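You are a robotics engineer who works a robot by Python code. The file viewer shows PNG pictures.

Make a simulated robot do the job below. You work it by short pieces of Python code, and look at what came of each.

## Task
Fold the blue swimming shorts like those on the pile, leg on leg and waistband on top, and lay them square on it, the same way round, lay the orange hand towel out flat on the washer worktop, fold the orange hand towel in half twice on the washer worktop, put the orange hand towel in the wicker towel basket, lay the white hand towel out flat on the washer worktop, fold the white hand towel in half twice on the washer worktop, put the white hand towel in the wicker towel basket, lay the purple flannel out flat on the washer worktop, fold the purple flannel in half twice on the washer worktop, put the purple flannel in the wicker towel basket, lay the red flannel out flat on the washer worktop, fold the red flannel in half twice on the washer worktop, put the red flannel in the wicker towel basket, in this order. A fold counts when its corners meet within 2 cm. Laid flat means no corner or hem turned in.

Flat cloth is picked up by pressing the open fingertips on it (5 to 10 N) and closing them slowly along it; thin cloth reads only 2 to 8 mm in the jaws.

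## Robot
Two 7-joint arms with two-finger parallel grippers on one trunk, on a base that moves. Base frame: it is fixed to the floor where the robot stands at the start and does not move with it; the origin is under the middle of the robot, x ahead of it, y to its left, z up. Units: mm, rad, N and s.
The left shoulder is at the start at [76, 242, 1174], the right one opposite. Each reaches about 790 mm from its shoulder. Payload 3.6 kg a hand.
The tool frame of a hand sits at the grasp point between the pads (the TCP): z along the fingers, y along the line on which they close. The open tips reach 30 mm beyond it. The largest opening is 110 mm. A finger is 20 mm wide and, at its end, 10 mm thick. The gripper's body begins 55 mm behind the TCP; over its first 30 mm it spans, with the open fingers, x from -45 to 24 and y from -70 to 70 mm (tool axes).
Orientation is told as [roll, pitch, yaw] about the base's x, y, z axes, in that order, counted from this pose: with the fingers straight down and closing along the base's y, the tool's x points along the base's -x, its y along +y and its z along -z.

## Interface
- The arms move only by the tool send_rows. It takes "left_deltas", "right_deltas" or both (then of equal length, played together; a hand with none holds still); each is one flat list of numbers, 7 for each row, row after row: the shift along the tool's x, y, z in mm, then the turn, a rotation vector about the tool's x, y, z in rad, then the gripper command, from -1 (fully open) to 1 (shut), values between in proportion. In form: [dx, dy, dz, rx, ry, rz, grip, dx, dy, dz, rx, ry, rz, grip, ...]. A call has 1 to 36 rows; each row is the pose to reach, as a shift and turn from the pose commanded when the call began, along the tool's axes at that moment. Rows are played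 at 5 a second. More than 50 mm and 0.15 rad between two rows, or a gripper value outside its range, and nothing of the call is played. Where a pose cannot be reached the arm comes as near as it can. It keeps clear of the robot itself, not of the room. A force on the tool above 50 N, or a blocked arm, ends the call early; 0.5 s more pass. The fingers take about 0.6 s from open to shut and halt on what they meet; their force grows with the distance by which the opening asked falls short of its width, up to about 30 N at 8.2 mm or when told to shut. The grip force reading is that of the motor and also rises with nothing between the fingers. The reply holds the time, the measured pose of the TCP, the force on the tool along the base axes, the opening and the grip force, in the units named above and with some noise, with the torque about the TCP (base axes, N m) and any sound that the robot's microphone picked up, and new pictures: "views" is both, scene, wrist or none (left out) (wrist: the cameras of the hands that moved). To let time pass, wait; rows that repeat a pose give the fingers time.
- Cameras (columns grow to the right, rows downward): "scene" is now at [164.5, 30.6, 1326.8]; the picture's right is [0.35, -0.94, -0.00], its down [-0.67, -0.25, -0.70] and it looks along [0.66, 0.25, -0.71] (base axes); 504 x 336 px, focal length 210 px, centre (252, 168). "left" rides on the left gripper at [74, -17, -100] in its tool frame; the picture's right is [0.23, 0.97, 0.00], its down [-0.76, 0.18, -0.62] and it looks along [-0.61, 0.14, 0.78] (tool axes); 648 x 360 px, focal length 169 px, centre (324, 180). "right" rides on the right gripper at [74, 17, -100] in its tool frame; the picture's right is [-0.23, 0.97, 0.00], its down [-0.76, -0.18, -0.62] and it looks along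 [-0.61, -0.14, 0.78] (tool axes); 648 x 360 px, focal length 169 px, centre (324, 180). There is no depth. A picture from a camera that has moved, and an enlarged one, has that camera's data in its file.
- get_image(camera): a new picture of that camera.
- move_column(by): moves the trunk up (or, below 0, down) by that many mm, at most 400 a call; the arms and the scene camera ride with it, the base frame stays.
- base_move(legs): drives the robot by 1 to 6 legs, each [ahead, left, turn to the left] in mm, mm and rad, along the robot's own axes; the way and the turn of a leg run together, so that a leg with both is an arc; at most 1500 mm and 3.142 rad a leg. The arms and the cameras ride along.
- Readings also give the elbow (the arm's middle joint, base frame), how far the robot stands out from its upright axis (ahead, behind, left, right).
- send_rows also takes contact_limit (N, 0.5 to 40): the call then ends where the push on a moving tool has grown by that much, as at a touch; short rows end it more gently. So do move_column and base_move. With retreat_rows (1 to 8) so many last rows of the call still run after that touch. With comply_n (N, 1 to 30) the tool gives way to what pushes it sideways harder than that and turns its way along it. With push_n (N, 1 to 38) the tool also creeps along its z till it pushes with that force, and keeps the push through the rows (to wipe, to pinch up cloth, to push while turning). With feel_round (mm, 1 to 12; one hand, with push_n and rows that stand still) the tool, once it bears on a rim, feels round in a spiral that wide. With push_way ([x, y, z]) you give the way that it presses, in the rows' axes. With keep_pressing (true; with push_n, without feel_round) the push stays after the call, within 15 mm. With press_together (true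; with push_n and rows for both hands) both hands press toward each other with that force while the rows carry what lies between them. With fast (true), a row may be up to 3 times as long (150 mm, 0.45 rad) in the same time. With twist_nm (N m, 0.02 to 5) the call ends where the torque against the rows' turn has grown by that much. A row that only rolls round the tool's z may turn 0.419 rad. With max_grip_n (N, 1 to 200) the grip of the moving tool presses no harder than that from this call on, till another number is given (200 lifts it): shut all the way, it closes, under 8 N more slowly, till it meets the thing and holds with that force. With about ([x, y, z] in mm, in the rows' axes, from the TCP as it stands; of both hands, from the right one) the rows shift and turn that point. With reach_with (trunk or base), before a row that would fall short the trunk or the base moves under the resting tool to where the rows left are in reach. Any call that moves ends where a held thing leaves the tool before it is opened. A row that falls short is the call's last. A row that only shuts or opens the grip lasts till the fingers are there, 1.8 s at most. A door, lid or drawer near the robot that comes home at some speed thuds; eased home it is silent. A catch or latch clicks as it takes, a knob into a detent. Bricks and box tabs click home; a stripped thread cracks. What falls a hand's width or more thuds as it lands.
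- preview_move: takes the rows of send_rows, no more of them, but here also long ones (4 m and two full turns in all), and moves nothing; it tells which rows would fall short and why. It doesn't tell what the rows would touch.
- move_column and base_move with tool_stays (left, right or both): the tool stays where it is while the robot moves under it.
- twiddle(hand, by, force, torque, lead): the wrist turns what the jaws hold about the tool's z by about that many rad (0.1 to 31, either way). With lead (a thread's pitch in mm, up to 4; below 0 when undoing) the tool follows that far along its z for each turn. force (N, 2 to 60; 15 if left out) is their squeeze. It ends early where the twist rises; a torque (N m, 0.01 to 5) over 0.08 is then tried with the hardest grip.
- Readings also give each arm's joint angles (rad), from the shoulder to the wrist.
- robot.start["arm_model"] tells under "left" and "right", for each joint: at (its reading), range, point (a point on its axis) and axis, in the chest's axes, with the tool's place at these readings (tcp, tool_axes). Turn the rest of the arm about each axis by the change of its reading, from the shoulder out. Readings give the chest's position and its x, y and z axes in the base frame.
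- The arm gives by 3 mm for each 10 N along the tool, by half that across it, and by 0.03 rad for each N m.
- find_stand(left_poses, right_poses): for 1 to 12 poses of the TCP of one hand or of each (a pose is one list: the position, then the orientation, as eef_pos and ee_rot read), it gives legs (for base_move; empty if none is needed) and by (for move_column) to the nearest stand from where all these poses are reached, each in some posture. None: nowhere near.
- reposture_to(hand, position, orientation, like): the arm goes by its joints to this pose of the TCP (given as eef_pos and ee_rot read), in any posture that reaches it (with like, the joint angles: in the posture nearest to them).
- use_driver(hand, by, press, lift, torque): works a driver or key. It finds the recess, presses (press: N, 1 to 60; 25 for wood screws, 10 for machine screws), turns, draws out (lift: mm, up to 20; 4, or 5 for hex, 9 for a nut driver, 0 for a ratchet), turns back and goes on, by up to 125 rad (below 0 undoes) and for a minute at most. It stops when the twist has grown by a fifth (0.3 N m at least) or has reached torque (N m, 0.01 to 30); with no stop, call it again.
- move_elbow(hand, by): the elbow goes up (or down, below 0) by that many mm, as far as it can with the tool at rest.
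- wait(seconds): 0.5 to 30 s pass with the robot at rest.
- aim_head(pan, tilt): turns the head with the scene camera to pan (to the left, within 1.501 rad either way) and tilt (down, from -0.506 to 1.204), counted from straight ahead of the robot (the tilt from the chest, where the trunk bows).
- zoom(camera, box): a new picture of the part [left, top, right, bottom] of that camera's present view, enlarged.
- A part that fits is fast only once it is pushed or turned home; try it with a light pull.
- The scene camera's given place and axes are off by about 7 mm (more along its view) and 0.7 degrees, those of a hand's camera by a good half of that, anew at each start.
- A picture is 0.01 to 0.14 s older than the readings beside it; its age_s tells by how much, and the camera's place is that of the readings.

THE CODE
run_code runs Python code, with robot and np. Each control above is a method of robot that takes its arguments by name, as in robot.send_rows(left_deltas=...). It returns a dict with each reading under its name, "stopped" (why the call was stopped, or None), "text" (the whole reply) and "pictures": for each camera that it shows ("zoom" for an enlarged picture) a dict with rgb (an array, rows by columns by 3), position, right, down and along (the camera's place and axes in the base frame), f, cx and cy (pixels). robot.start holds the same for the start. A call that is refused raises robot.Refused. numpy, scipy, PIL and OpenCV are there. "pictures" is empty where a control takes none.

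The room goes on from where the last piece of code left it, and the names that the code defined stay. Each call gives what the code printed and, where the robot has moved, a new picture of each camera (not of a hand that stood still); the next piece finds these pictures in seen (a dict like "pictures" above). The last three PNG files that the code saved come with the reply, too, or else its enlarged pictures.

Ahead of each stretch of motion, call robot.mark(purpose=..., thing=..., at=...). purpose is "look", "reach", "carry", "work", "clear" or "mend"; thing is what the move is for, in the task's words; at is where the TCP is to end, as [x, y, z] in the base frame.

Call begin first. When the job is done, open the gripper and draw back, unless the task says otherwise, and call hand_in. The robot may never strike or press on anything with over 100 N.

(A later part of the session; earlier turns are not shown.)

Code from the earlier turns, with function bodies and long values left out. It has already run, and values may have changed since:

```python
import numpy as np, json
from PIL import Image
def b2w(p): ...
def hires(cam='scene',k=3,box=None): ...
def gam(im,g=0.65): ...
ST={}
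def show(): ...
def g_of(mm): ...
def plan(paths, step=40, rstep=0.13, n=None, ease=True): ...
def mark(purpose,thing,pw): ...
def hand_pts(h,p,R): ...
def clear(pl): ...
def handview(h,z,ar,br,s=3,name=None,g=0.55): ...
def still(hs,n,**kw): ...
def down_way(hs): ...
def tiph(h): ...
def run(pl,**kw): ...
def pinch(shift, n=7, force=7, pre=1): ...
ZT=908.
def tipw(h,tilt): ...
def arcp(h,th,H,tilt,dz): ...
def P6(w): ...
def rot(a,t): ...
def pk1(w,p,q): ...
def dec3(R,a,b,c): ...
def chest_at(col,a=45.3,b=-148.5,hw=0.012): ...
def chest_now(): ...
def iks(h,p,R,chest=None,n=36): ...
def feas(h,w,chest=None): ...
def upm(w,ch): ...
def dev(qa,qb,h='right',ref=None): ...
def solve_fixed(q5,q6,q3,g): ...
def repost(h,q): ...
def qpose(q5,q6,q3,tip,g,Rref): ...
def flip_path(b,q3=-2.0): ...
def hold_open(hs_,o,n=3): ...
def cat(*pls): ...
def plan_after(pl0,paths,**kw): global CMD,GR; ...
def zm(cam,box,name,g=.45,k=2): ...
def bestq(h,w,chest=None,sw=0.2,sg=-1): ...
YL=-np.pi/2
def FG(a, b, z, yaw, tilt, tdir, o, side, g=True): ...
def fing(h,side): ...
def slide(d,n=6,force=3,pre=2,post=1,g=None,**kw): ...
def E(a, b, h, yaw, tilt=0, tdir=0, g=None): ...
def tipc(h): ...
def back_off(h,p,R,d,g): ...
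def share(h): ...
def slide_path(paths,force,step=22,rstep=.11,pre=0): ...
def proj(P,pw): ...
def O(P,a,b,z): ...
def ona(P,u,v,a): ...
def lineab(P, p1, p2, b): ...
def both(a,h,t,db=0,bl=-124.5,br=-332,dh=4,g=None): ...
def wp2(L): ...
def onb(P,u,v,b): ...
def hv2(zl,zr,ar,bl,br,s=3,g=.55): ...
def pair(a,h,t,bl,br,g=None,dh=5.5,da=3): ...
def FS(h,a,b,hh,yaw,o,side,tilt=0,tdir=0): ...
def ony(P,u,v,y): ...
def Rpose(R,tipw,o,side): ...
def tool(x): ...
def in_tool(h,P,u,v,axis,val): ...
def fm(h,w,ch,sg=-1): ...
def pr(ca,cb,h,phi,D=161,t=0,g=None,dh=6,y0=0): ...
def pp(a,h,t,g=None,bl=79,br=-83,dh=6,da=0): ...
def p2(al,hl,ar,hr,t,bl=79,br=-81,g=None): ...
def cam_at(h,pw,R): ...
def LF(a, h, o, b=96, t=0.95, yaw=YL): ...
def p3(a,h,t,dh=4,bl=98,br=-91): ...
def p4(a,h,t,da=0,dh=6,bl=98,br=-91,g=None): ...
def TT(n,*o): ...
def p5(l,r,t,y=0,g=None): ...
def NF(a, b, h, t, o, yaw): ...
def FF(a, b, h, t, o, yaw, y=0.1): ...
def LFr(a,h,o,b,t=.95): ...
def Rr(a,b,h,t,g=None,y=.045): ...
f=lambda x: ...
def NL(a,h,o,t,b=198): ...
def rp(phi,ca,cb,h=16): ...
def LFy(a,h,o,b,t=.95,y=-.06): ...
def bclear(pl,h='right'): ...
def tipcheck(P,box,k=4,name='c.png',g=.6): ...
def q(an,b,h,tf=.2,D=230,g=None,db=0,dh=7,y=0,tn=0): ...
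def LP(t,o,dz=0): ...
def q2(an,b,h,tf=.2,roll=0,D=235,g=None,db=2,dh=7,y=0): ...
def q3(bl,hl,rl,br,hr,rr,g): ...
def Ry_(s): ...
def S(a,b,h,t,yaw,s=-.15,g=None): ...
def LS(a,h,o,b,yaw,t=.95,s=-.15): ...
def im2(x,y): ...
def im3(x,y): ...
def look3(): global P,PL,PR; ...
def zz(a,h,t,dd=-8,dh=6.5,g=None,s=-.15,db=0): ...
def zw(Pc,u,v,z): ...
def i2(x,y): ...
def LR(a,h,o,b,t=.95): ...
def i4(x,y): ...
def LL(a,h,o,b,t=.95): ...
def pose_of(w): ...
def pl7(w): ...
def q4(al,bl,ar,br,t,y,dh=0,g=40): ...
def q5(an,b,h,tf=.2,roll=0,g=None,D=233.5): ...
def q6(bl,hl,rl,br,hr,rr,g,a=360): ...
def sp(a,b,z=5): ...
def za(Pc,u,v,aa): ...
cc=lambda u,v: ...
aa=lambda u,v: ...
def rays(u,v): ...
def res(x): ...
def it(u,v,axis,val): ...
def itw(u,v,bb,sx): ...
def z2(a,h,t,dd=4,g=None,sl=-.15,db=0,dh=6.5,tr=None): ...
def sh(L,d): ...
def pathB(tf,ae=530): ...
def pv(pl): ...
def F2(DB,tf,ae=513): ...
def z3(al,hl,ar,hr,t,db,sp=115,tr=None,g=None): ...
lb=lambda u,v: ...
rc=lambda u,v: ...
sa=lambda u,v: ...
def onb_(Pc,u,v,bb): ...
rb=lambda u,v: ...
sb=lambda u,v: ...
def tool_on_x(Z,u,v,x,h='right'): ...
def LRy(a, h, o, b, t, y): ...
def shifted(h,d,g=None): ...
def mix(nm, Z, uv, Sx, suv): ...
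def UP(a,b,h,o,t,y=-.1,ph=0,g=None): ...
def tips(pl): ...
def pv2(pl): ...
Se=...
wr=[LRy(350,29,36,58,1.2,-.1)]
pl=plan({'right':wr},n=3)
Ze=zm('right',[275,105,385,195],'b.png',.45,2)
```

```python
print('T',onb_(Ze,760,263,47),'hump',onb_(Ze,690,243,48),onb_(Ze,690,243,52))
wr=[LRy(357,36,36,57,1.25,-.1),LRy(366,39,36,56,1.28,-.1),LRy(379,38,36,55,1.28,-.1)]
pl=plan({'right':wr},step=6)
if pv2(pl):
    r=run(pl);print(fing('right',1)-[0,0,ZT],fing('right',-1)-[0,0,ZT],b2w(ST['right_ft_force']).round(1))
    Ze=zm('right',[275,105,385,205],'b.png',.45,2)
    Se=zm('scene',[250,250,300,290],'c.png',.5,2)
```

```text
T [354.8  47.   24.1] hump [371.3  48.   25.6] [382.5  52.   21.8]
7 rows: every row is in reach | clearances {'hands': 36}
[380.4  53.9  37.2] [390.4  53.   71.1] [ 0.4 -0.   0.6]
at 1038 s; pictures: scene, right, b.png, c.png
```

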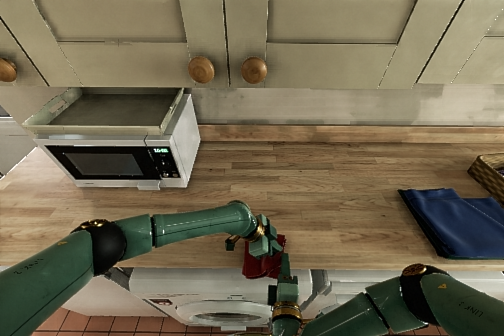

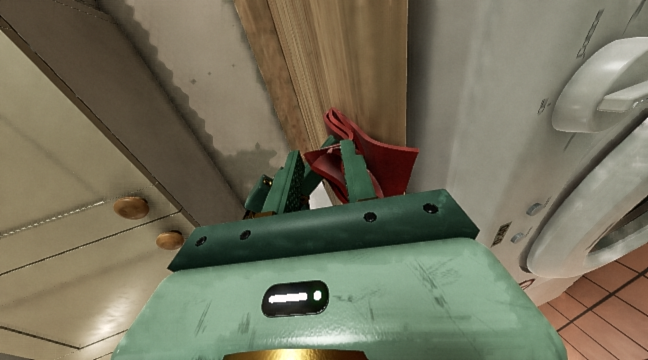

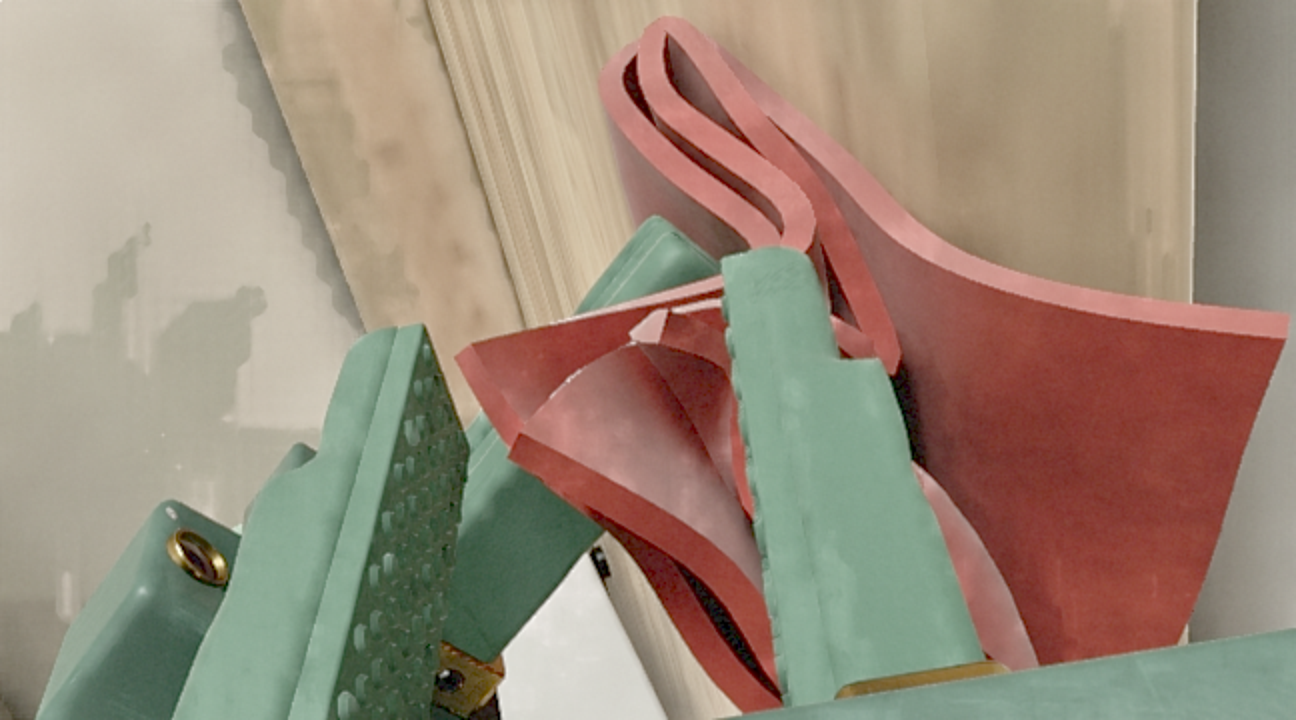

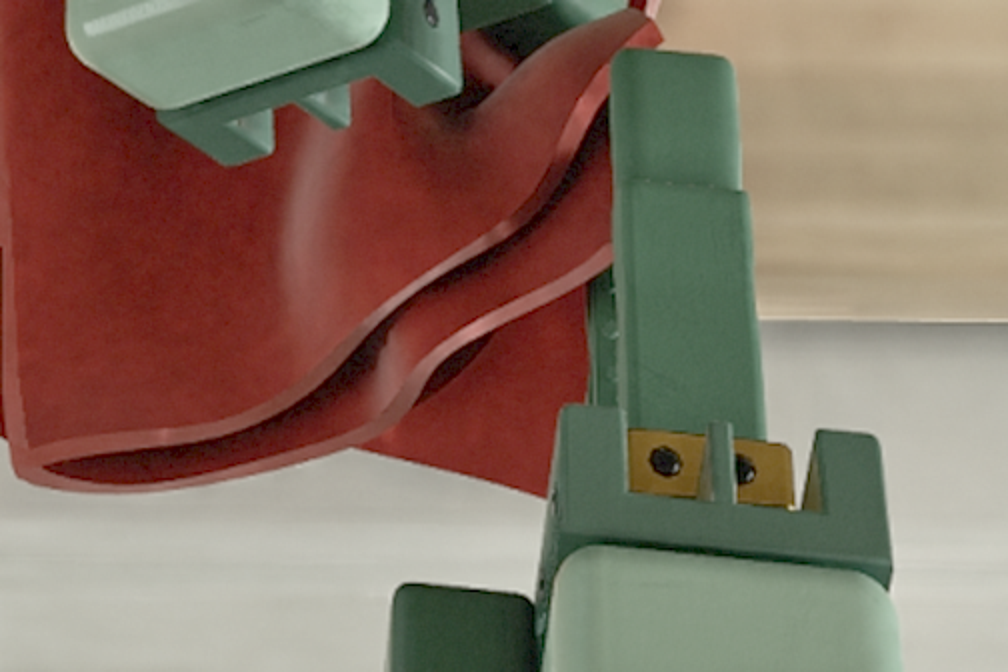

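```python
mark('mend','red flannel',np.array([312,175,ZT+50]))
pl=plan({'right':[LRy(360,27,40,53,1.27,-.08),LRy(342,14,46,50,1.22,-.05),LRy(326,0,54,46,1.15,0)]},step=16)
ok1=pv2(pl)
wl=[S(422,78,48,-.06,YL,-.6,0),S(412,135,88,.2,YL,-.5,15),S(375,178,78,.62,YL,-.4,32),S(325,172,34,1.0,YL,-.32,40)]
pl_l=plan({'left':wl},step=34,rstep=.12)
n0=3
N=max(len(pl['right']),n0+len(pl_l['left']))
both={'right':pl['right']+[pl['right'][-1]]*(N-len(pl['right'])),'left':still(['left'],n0)['left']+pl_l['left']}
print(len(both['right']),len(both['left']),pv(both))
```

```text
5 rows: every row is in reach | clearances {'hands': 41}
15 rows: every row is in reach | clearances {'hands': 41}
15 15 True
at 1038 s; pictures: scene
```

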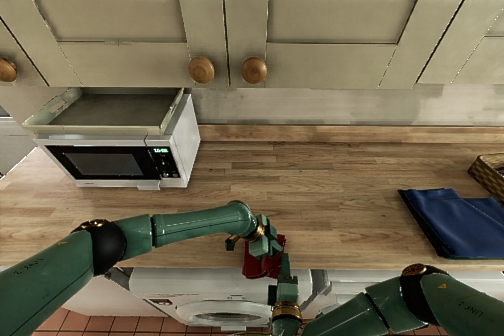

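```python
r=run(both);show();print(tipc('left'),fing('right',1)-[0,0,ZT])
Ze=zm('right',[255,85,415,215],'b.png',.45,2)
Zl=zm('left',[230,60,420,220],'a.png',.45,2)
P=hires('scene',3);gam(P['rgb'][600:1000,600:950],.55).resize((1050,1200),Image.BICUBIC).save('c.png')
```

```text
t 1041.5 stopped None base [4.69850e+01 1.49909e+02 1.00000e-03] chest [  56.  150. 1425.] pitch 0.017 travel [-539.0, 224.0]
left [300.1 181.4 957.2] z [ 0.8  -0.31 -0.51] y [0.54 0.   0.84] F [0.7 0.1 0.1] open 40.1 gf 0.1 elb [ 168.  512. 1152.] q [0.37, 0.485, -1.761, 1.857, -0.396, -1.449, 0.696]
right [310.4  45.3 943.7] z [ 0.91  0.   -0.41] y [-0.41 -0.   -0.91] F [ 0.9 -0.1  0.6] open 54.3 gf 0.1 elb [ 244. -176. 1174.] q [0.665, 0.349, -2.231, 1.747, 0.176, -2.218, 1.415]
[324.2 172.1  33.8] [326.7  45.2  -1.3]
at 1041 s; pictures: scene, right, left, b.png, a.png, c.png
```

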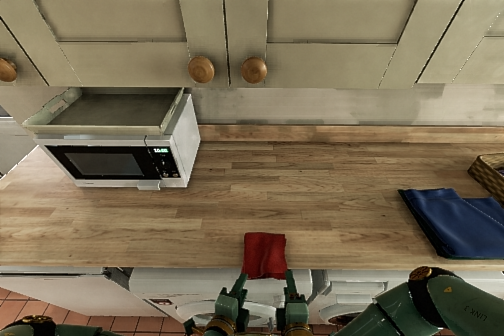

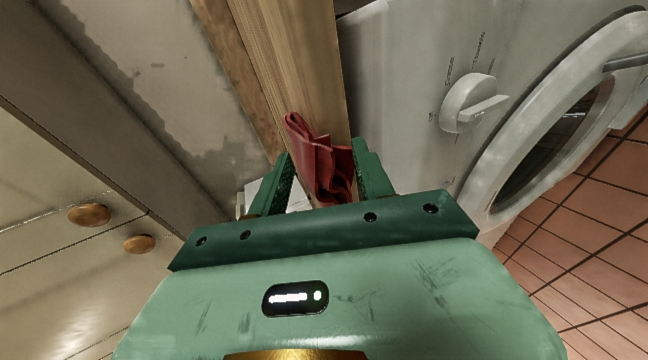

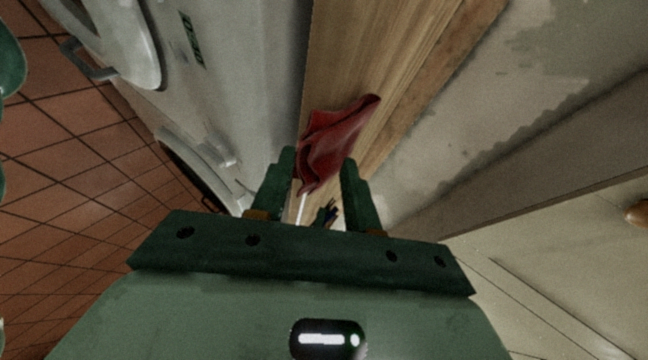

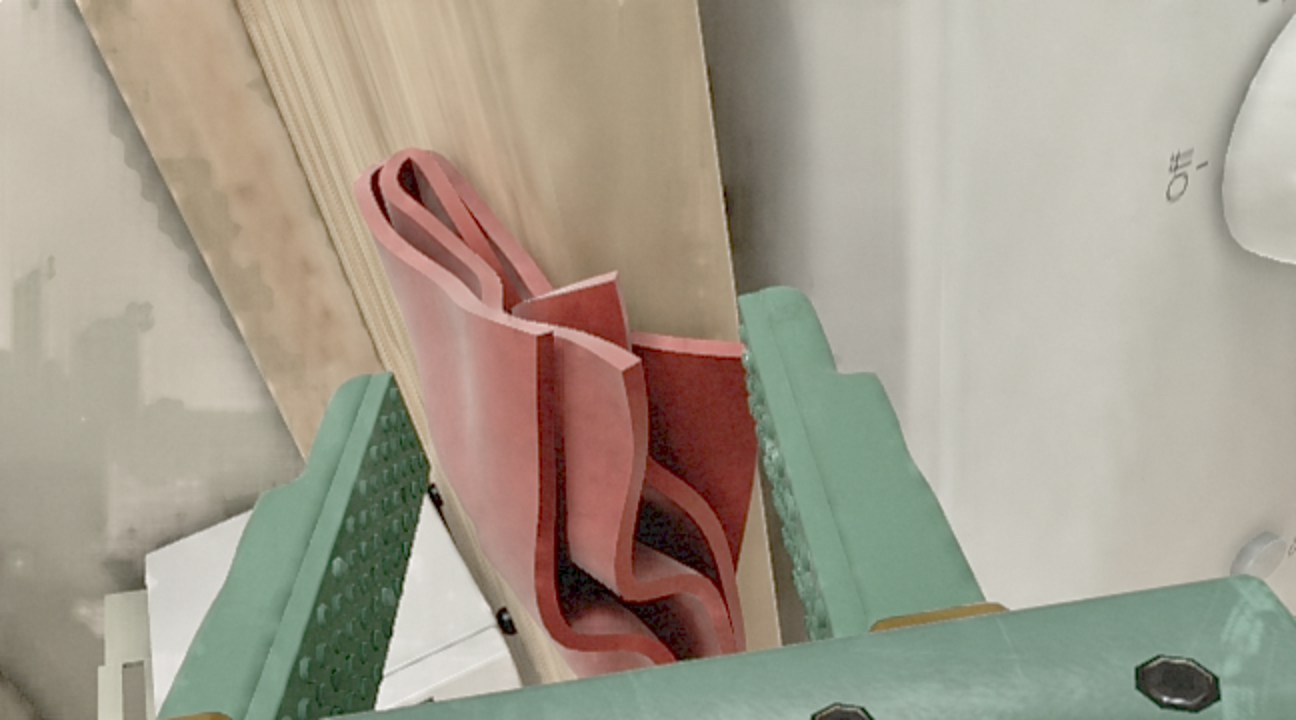

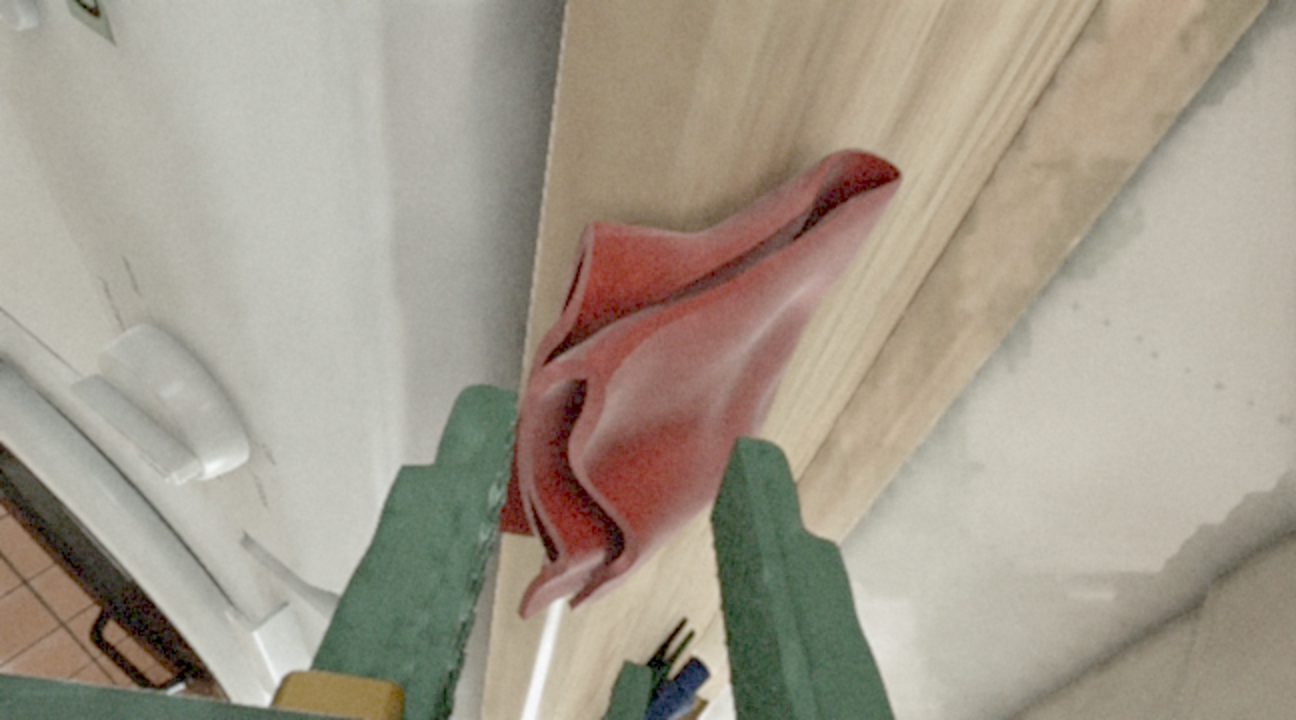

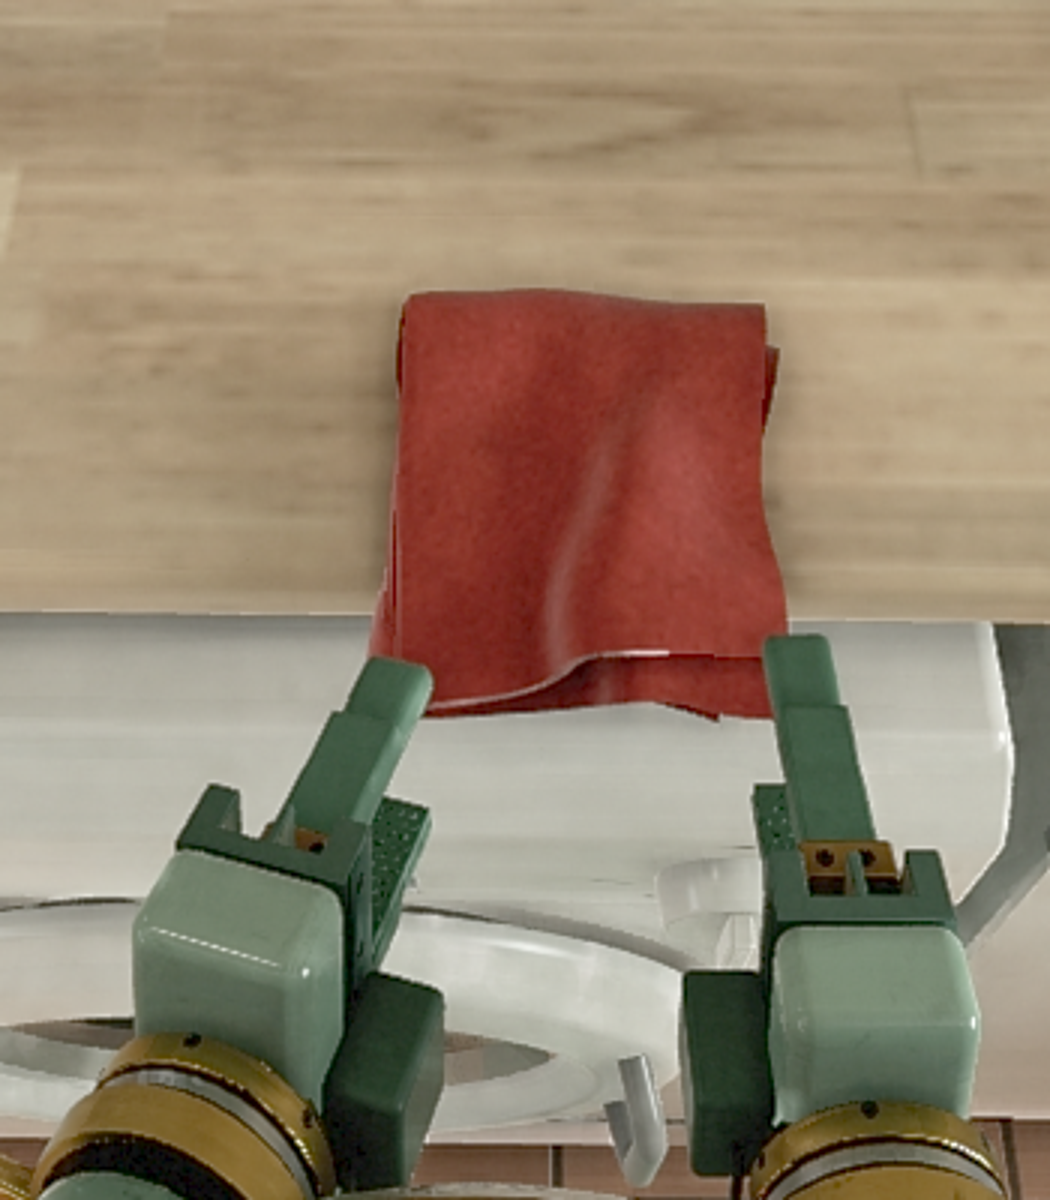

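```python
TT('OU',(Ze,545,333),(Zl,574,605));TT('IU',(Ze,631,365),(Zl,526,612))
mix('OU',Ze,(545,333),P,sb(790,657));mix('IU',Ze,(631,365),P,sb(785,718))
for n,(u,v) in dict(OU=(545,333),IU=(631,365),T=(614,276),B=(755,352)).items(): print(n,[onb_(Ze,u,v,bb) for bb in(42,46,50,54,58,62)])
print('B scene',[zw(P,*sb(718,720),h) for h in(-14,-20,-26)])
TT('B',(Zl,498,532),(P,*sb(718,720)))
Zl2=zm('left',[285,130,335,205],'a.png',.4,2)
Se=zm('scene',[240,255,295,290],'c.png',.5,2)
```

```text
OU [350.7  39.4  21.2] [3. 3.]
IU [335.8  43.2  12.3] [3.8 3.8]
OU hand cam [360.3  43.5  21.7] scene [360.5  46.7  17.7]
IU hand cam [344.7  47.3  13.1] scene [344.7  49.    9.1]
OU [array([357.3,  42. ,  22.5]), array([365.4,  46. ,  20.4]), array([373.5,  50. ,  18.2]), array([381.6,  54. ,  16. ]), array([389.6,  58. ,  13.9]), array([397.7,  62. ,  11.7])]
IU [array([335.7,  42. ,  16.4]), array([342.6,  46. ,  13.9]), array([349.5,  50. ,  11.3]), array([356.3,  54. ,   8.8]), array([363.2,  58. ,   6.3]), array([370.1,  62. ,   3.8])]
T [array([367.9,  42. ,   4. ]), array([376.6,  46. ,   0.8]), array([385.3,  50. ,  -2.4]), array([394. ,  54. ,  -5.6]), array([402.7,  58. ,  -8.8]), array([411.4,  62. , -12. ])]
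B [array([324.6,  42. ,   0.7]), array([330.9,  46. ,  -2.7]), array([337.2,  50. ,  -6.1]), array([343.4,  54. ,  -9.5]), array([349.7,  58. , -12.9]), array([355.9,  62. , -16.3])]
B scene [array([350.8,  67.9, -14. ]), array([352.4,  67.2, -20. ]), array([354.2,  66.4, -26. ])]
B [345.2  66.5 -10.9] [4.8 4.8]
at 1041 s; pictures: a.png, c.png
```

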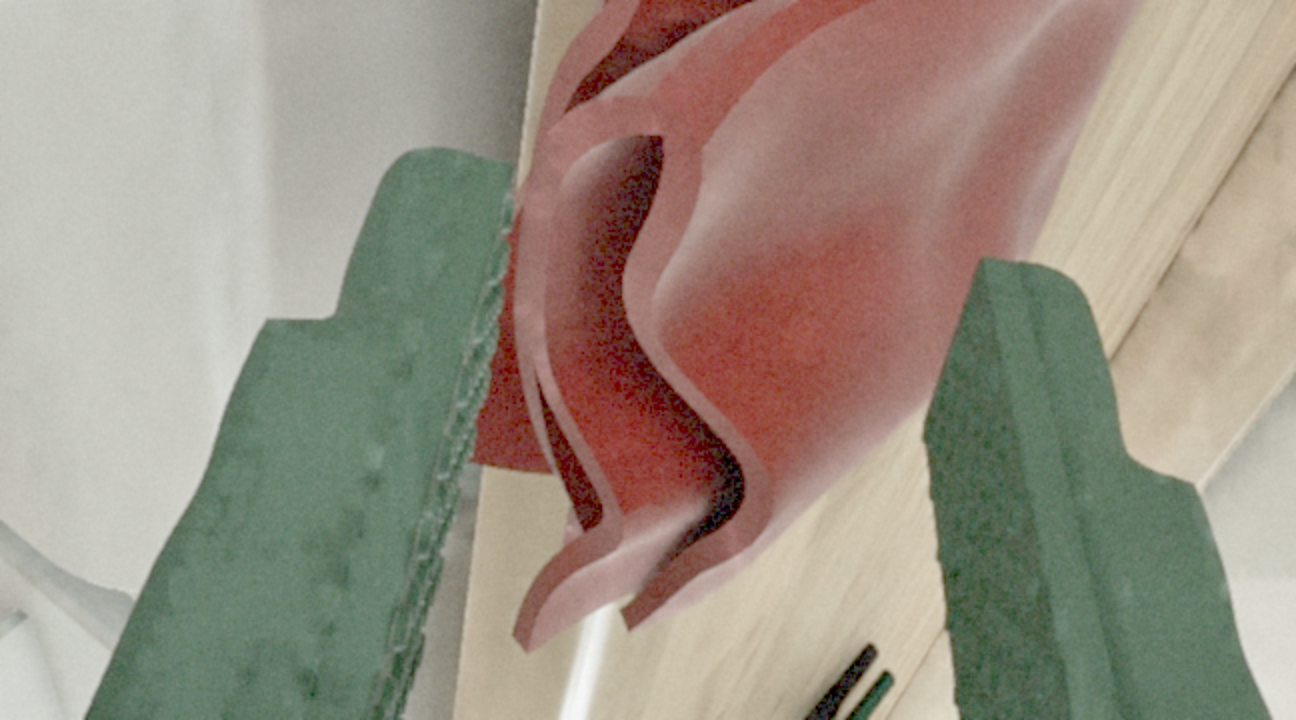

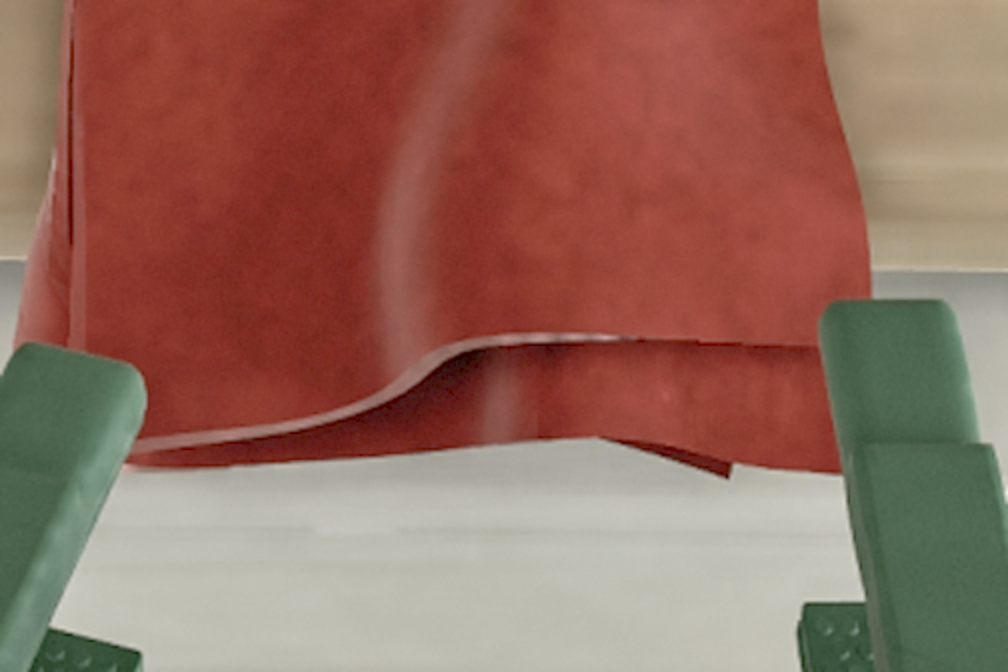

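```python
mark('mend','red flannel',np.array([352,48,ZT+22]))
wr=[LRy(348,-13,57,47,1.25,-.03),LRy(378,-15,58,47,1.32,-.05),LRy(381,-4,42,47,1.36,-.05),LRy(381,4,24,47,1.38,-.05)]
w=LRy(381,9,7,47,1.38,-.05);w['g']=g_of(0)
pl=plan({'right':wr+[w]},step=11,rstep=.06)
pl['right']+=[pl['right'][-1]]*2
tips(pl)
if pv2(pl):
    r=run(pl);show();print(tipc('right'))
    Ze=zm('right',[270,100,390,205],'b.png',.45,2)
    Se=zm('scene',[240,255,295,290],'c.png',.5,2)
```

```text
low [331.  46.  -4.] up [352.  46.  46.] 55
low [341.  47. -11.] up [360.  46.  42.] 56
low [351.  47. -13.] up [368.  47.  41.] 57
low [364.  47. -15.] up [380.  46.  41.] 57
low [375.  47. -15.] up [391.  46.  41.] 58
low [380.  47.  -8.] up [391.  46.  39.] 49
low [381.  47.   5.] up [385.  47.  27.] 22
low [382.  47.  12.] up [382.  47.  12.] 0
low [382.  47.  12.] up [382.  47.  12.] 0
low [382.  47.  12.] up [382.  47.  12.] 0
10 rows: every row is in reach | clearances {'hands': 52}
t 1043.5 stopped None base [4.69850e+01 1.49909e+02 1.00000e-03] chest [  56.  150. 1426.] pitch 0.017 travel [-539.0, 224.0]
left [300.5 181.6 957.3] z [ 0.8  -0.31 -0.51] y [ 0.54 -0.    0.84] F [0.6 0.  0.2] open 40.1 gf 0.1 elb [ 170.  512. 1153.] q [0.37, 0.485, -1.763, 1.854, -0.396, -1.445, 0.696]
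right [353.2  47.4 925.1] z [ 0.98 -0.05 -0.19] y [-0.19  0.   -0.98] F [ 1.5 -0.   2.3] open 8.8 gf 17.1 elb [ 233. -143. 1159.] q [0.604, 0.241, -2.203, 1.4, 0.073, -2.225, 1.539]
[382.7  45.9  11.5]
at 1044 s; pictures: scene, right, b.png, c.png
```

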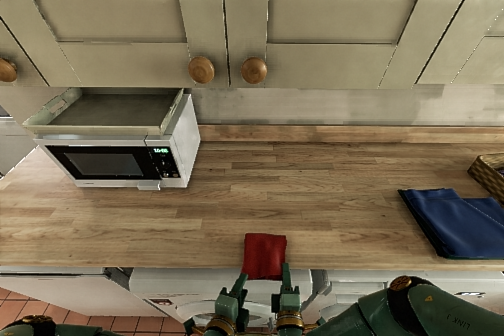

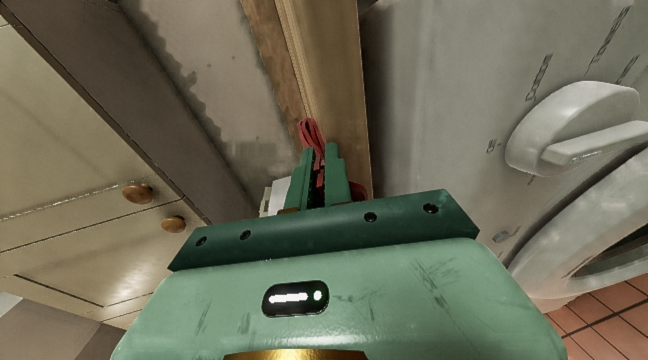

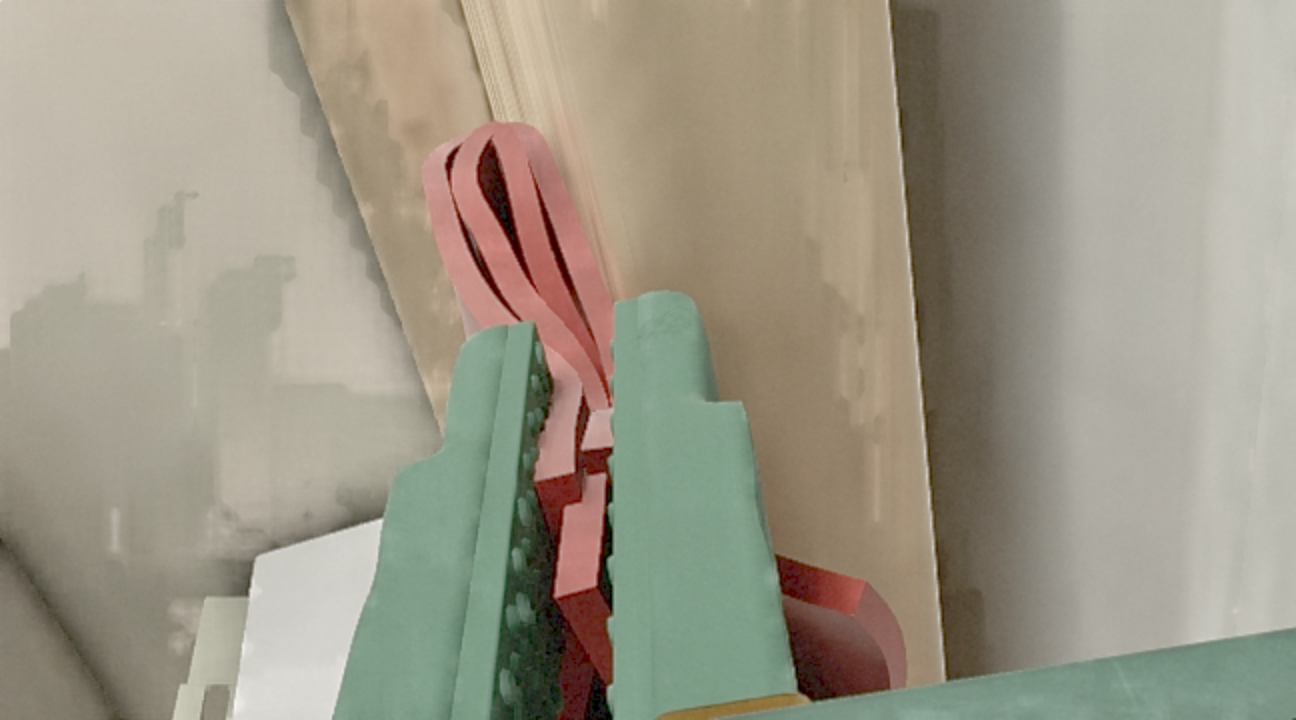

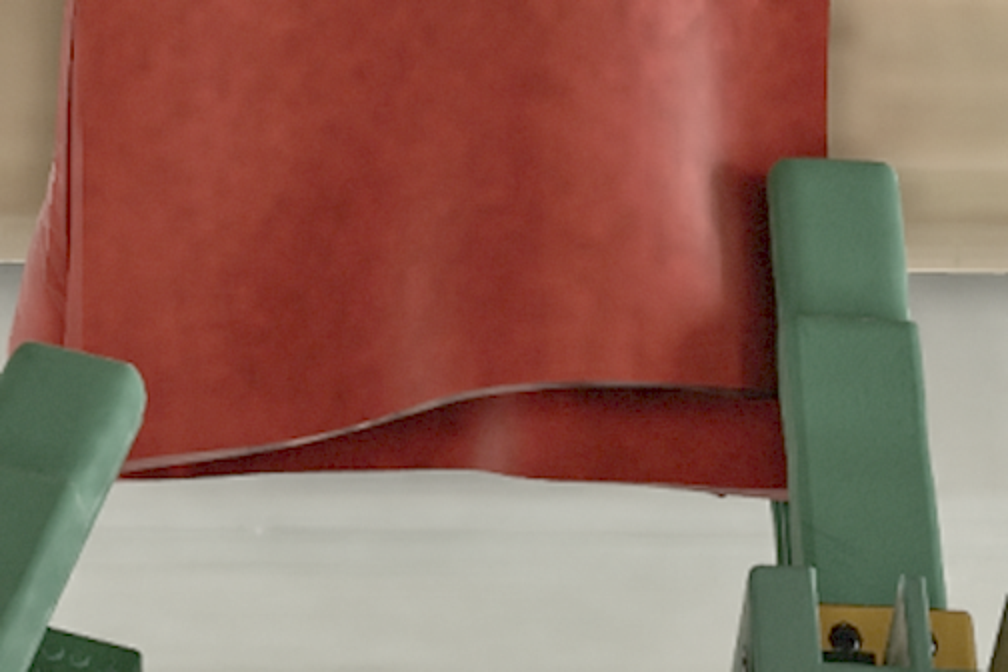

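```python
for n,(u,v) in dict(padtip=(615,303),T=(597,448),IU=(577,593),OU=(555,478)).items():
    print(n,[tool_on_x(Ze,u,v,x) for x in(0,4,8,10)])
print('scene OU',zw(Se,778,397,18),'IU',zw(Se,786,494,15),'finger',zw(Se,835,162,22))
mark('mend','red flannel',np.array([360,56,ZT+68]))
pl=plan({'right':[Rr(383,48,30,1.33,y=-.05),Rr(389,55,58,1.25,y=-.06)]},step=14)
if pv2(pl):
    r=run(pl);show();print(tipc('right'))
    Ze=zm('right',[255,85,415,215],'b.png',.45,2)
    Zl=zm('left',[250,90,390,220],'a.png',.4,2)
    Se=zm('scene',[235,245,300,290],'c.png',.5,2)
```

```text
padtip [array([ 0. ,  1.5, 52.1]), array([ 4. ,  2.4, 43.9]), array([ 8. ,  3.2, 35.7]), array([10. ,  3.7, 31.6])]
T [array([ 0. , -0.9, 15.7]), array([4. , 0.1, 9.5]), array([8. , 1.1, 3.3]), array([10. ,  1.6,  0.1])]
IU [array([  0. ,  -2.8, -10.1]), array([  4. ,  -1.7, -14.9]), array([  8. ,  -0.7, -19.7]), array([ 10. ,  -0.1, -22.1])]
OU [array([ 0. , -5.9, 11.1]), array([ 4. , -4.6,  5.2]), array([ 8. , -3.4, -0.8]), array([10. , -2.7, -3.8])]
scene OU [352.8  63.   18. ] IU [339.6  62.7  15. ] finger [387.3  50.7  22. ]
6 rows: every row is in reach | clearances {'hands': 44}
t 1045.1 stopped None base [4.69850e+01 1.49909e+02 1.00000e-03] chest [  56.  150. 1426.] pitch 0.017 travel [-539.0, 224.0]
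left [300.6 181.3 957. ] z [ 0.8  -0.31 -0.51] y [ 0.54 -0.    0.84] F [ 0.8 -0.   0. ] open 40.1 gf 0.1 elb [ 170.  512. 1152.] q [0.37, 0.485, -1.761, 1.854, -0.396, -1.445, 0.696]
right [360.9  55.3 974.2] z [ 0.95 -0.05 -0.31] y [-0.31  0.02 -0.95] F [0.7 0.2 0.3] open 8.6 gf 16.5 elb [ 259. -169. 1184.] q [0.719, 0.328, -2.145, 1.724, 0.202, -2.257, 1.396]
[389.3  53.7  56.9]
at 1045 s; pictures: scene, right, b.png, a.png, c.png
```

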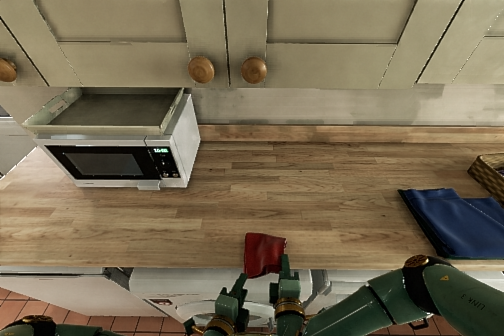

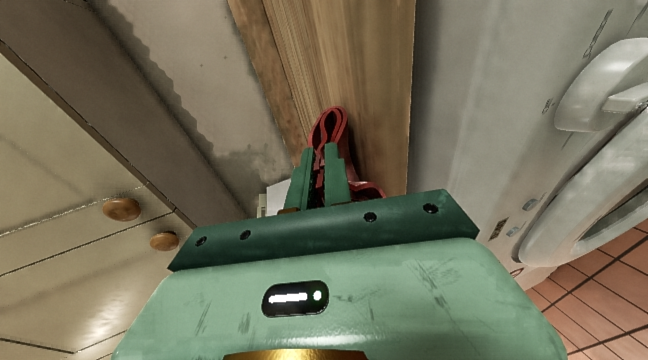

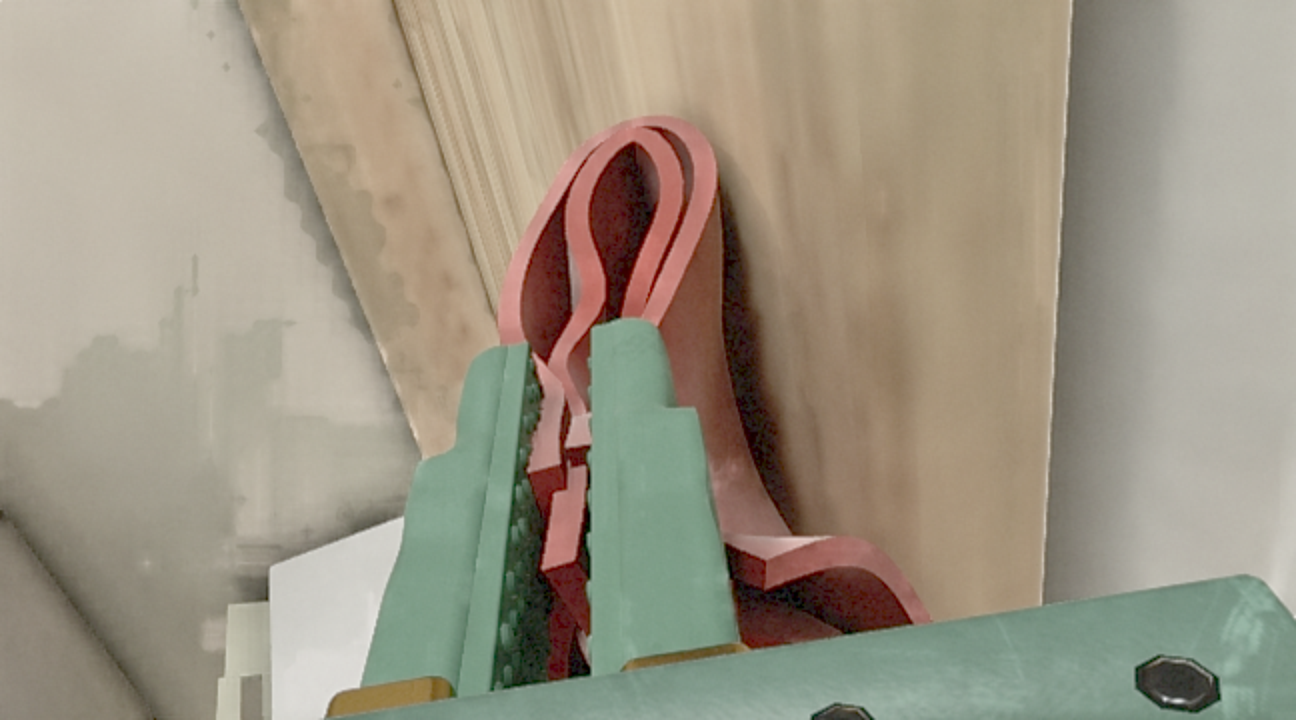

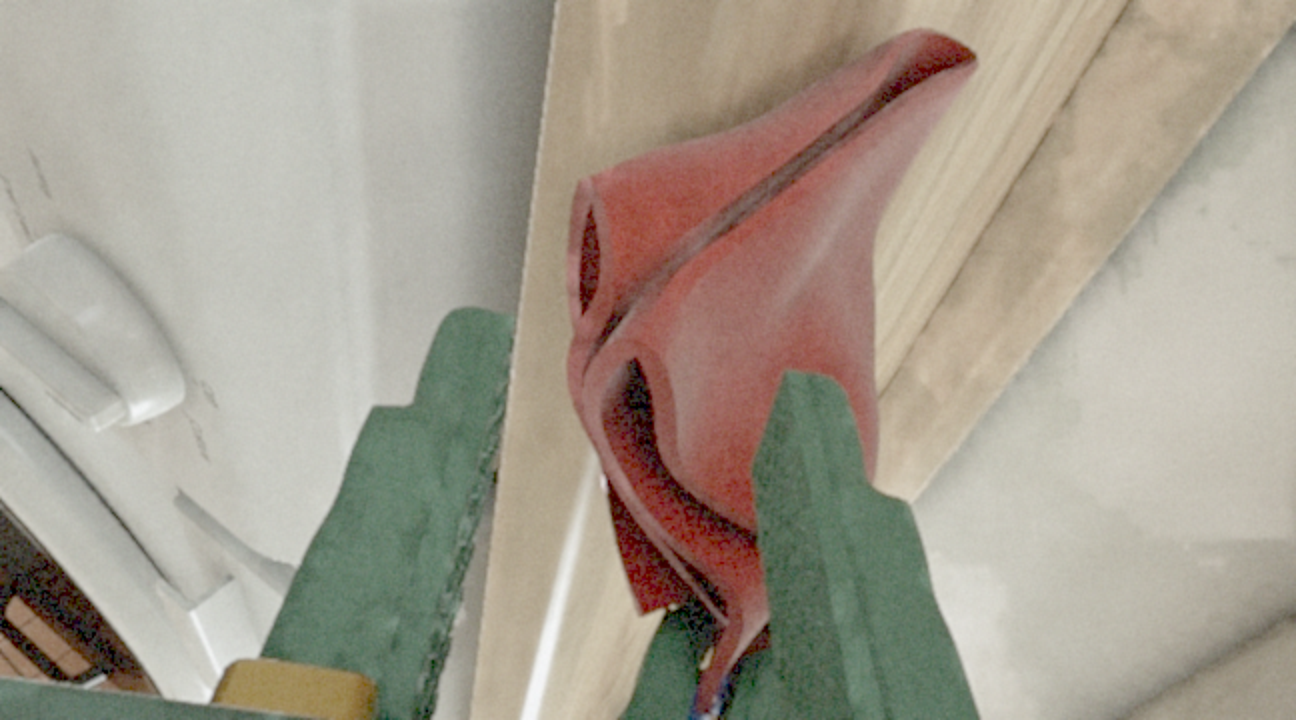

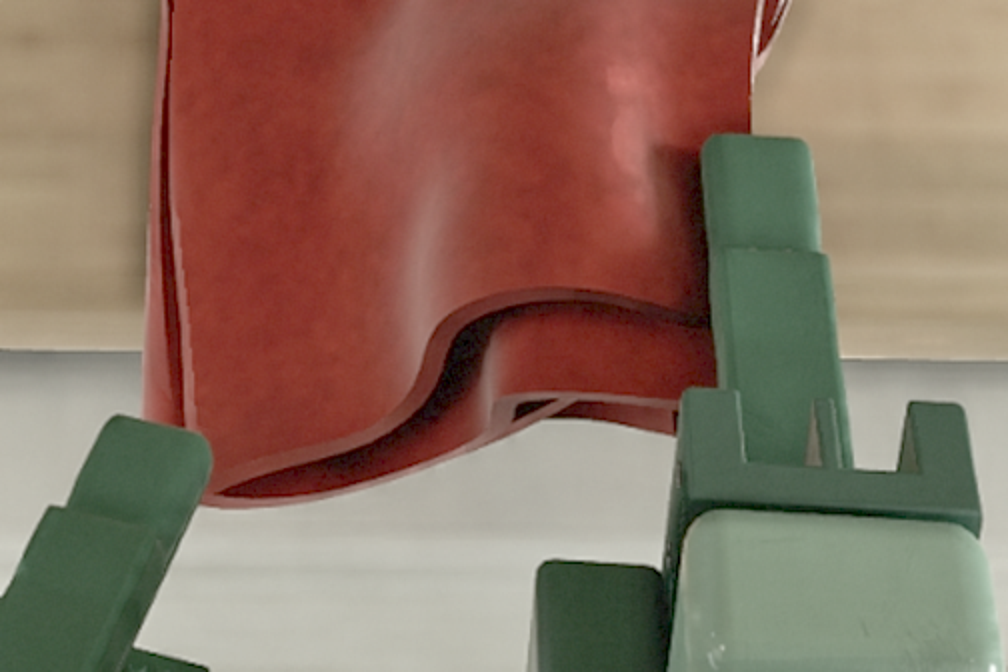

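```python
mark('mend','red flannel',np.array([352,47,ZT+20]))
pl=plan({'right':[Rr(384,48,30,1.33,y=-.05),Rr(382,46.5,13,1.38,y=-.05)]},step=16)
r=run(pl)
wr=[LRy(379,-4,34,46.5,1.38,-.06),LRy(376,-16,46,45,1.38,-.12),LRy(377,-16,46,40.5,1.38,-.2),LRy(378,-3,33,40.5,1.38,-.2)]
pl=plan({'right':wr},step=7,rstep=.05)
if pv2(pl):
    r=run(pl);show();print(fing('right',1)-[0,0,ZT])
    Ze=zm('right',[270,100,390,205],'b.png',.45,2)
    Se=zm('scene',[240,255,295,290],'c.png',.5,2)
```

```text
6 rows: every row is in reach | clearances {'hands': 39}
t 1048.2 stopped None base [4.69850e+01 1.49909e+02 1.00000e-03] chest [  56.  150. 1425.] pitch 0.018 travel [-539.0, 224.0]
left [300.6 181.4 957. ] z [ 0.8  -0.31 -0.51] y [ 0.54 -0.    0.84] F [0.5 0.  0. ] open 40.1 gf 0.0 elb [ 170.  512. 1152.] q [0.37, 0.485, -1.761, 1.855, -0.396, -1.445, 0.695]
right [352.9  44.9 925.9] z [ 0.96 -0.19 -0.19] y [-0.19  0.04 -0.98] F [ 0.7 -0.   0.5] open 32.8 gf 0.0 elb [ 216. -135. 1149.] q [0.534, 0.222, -2.072, 1.363, 0.143, -2.309, 1.557]
[378.7  39.7  -3.9]
at 1048 s; pictures: scene, right, b.png, c.png
```

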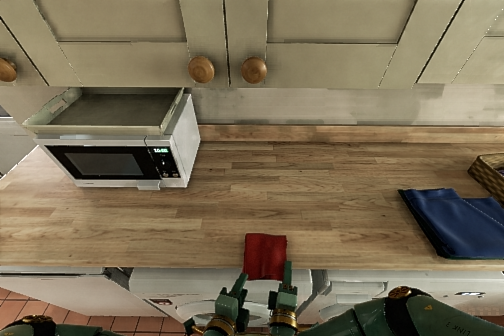

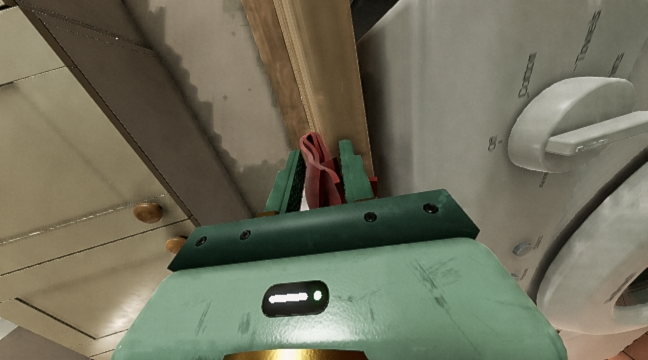

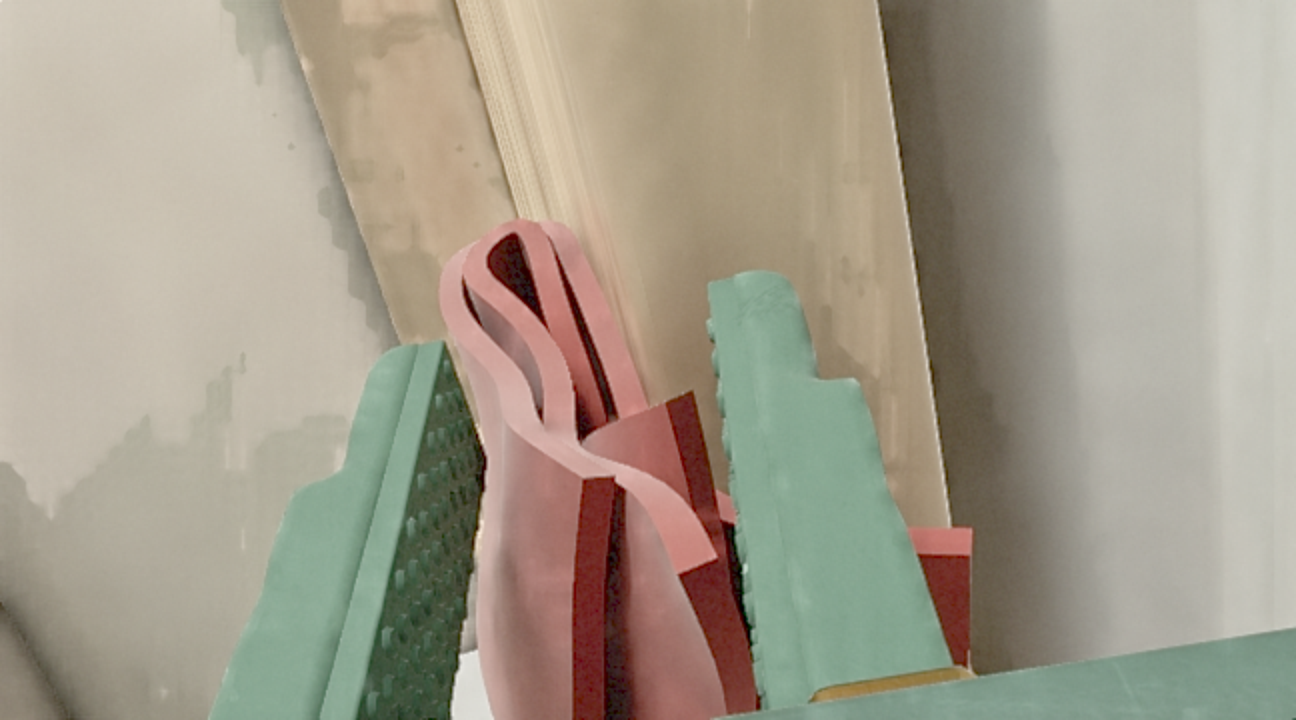

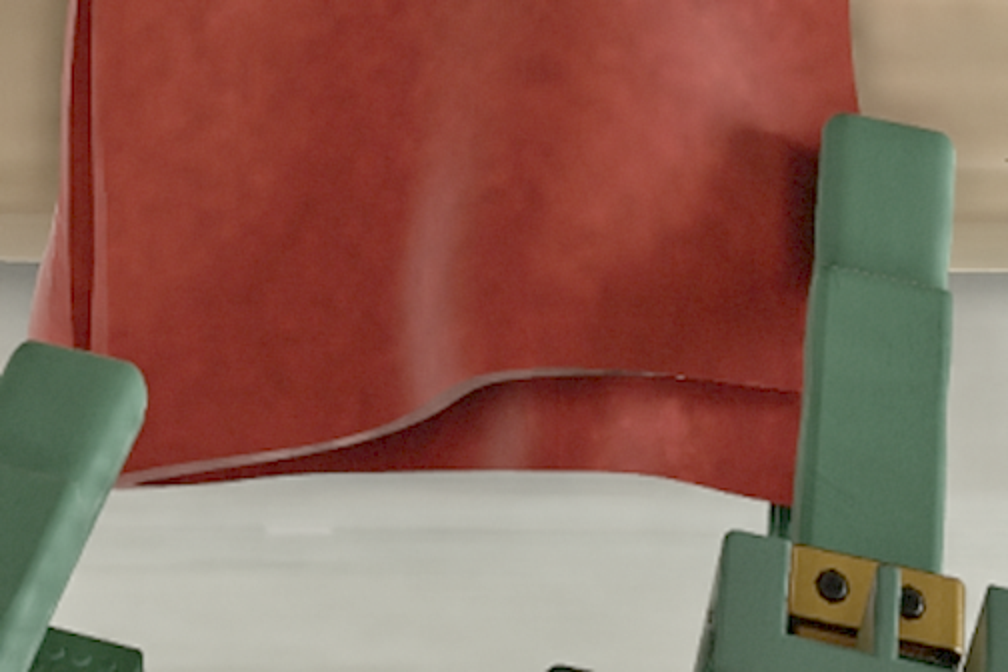

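```python
for n,(u,v) in dict(OU=(598,478),IU=(698,566),T=(680,397),B=(971,541)).items(): print(n,[onb_(Ze,u,v,bb) for bb in((34,38,42,46) if n!='B' else (54,58,62,66))])
print('scene OU',zw(Se,802,392,16),'IU',zw(Se,792,503,5))
w=LRy(379,9,7,41,1.38,-.2);w['g']=g_of(0)
pl=plan({'right':[LRy(379,3,22,41,1.38,-.2),w]},n=4,ease=False)
pl['right']+=[pl['right'][-1]]*2
r=run(pl);print(ST['right_opening'],ST['right_finger_force'],b2w(ST['right_ft_force']).round(1))
Zg=zm('right',[270,100,390,205],'a.png',.45,2)
for n,(u,v) in dict(padtip=(615,303)).items(): print(n,tool_on_x(Zg,u,v,10))
Se=zm('scene',[240,255,295,290],'c.png',.5,2)
```

```text
OU [array([340.3,  34. ,  18. ]), array([350. ,  38. ,  17.7]), array([359.7,  42. ,  17.5]), array([369.3,  46. ,  17.3])]
IU [array([317.8,  34. ,  13.1]), array([325.3,  38. ,  12.4]), array([332.8,  42. ,  11.7]), array([340.3,  46. ,  11. ])]
T [array([355. ,  34. ,   6.9]), array([366.1,  38. ,   5.6]), array([377.2,  42. ,   4.3]), array([388.3,  46. ,   3. ])]
B [array([342.9,  54. , -17.3]), array([349.6,  58. , -19.7]), array([356.4,  62. , -22.2]), array([363.1,  66. , -24.7])]
scene OU [354.   58.8  16. ] IU [341.   60.5   5. ]
7.4 19.6 [1.4 0.2 2.1]
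padtip [10.   3.3 32.2]
at 1050 s; pictures: scene, right, a.png, c.png
```

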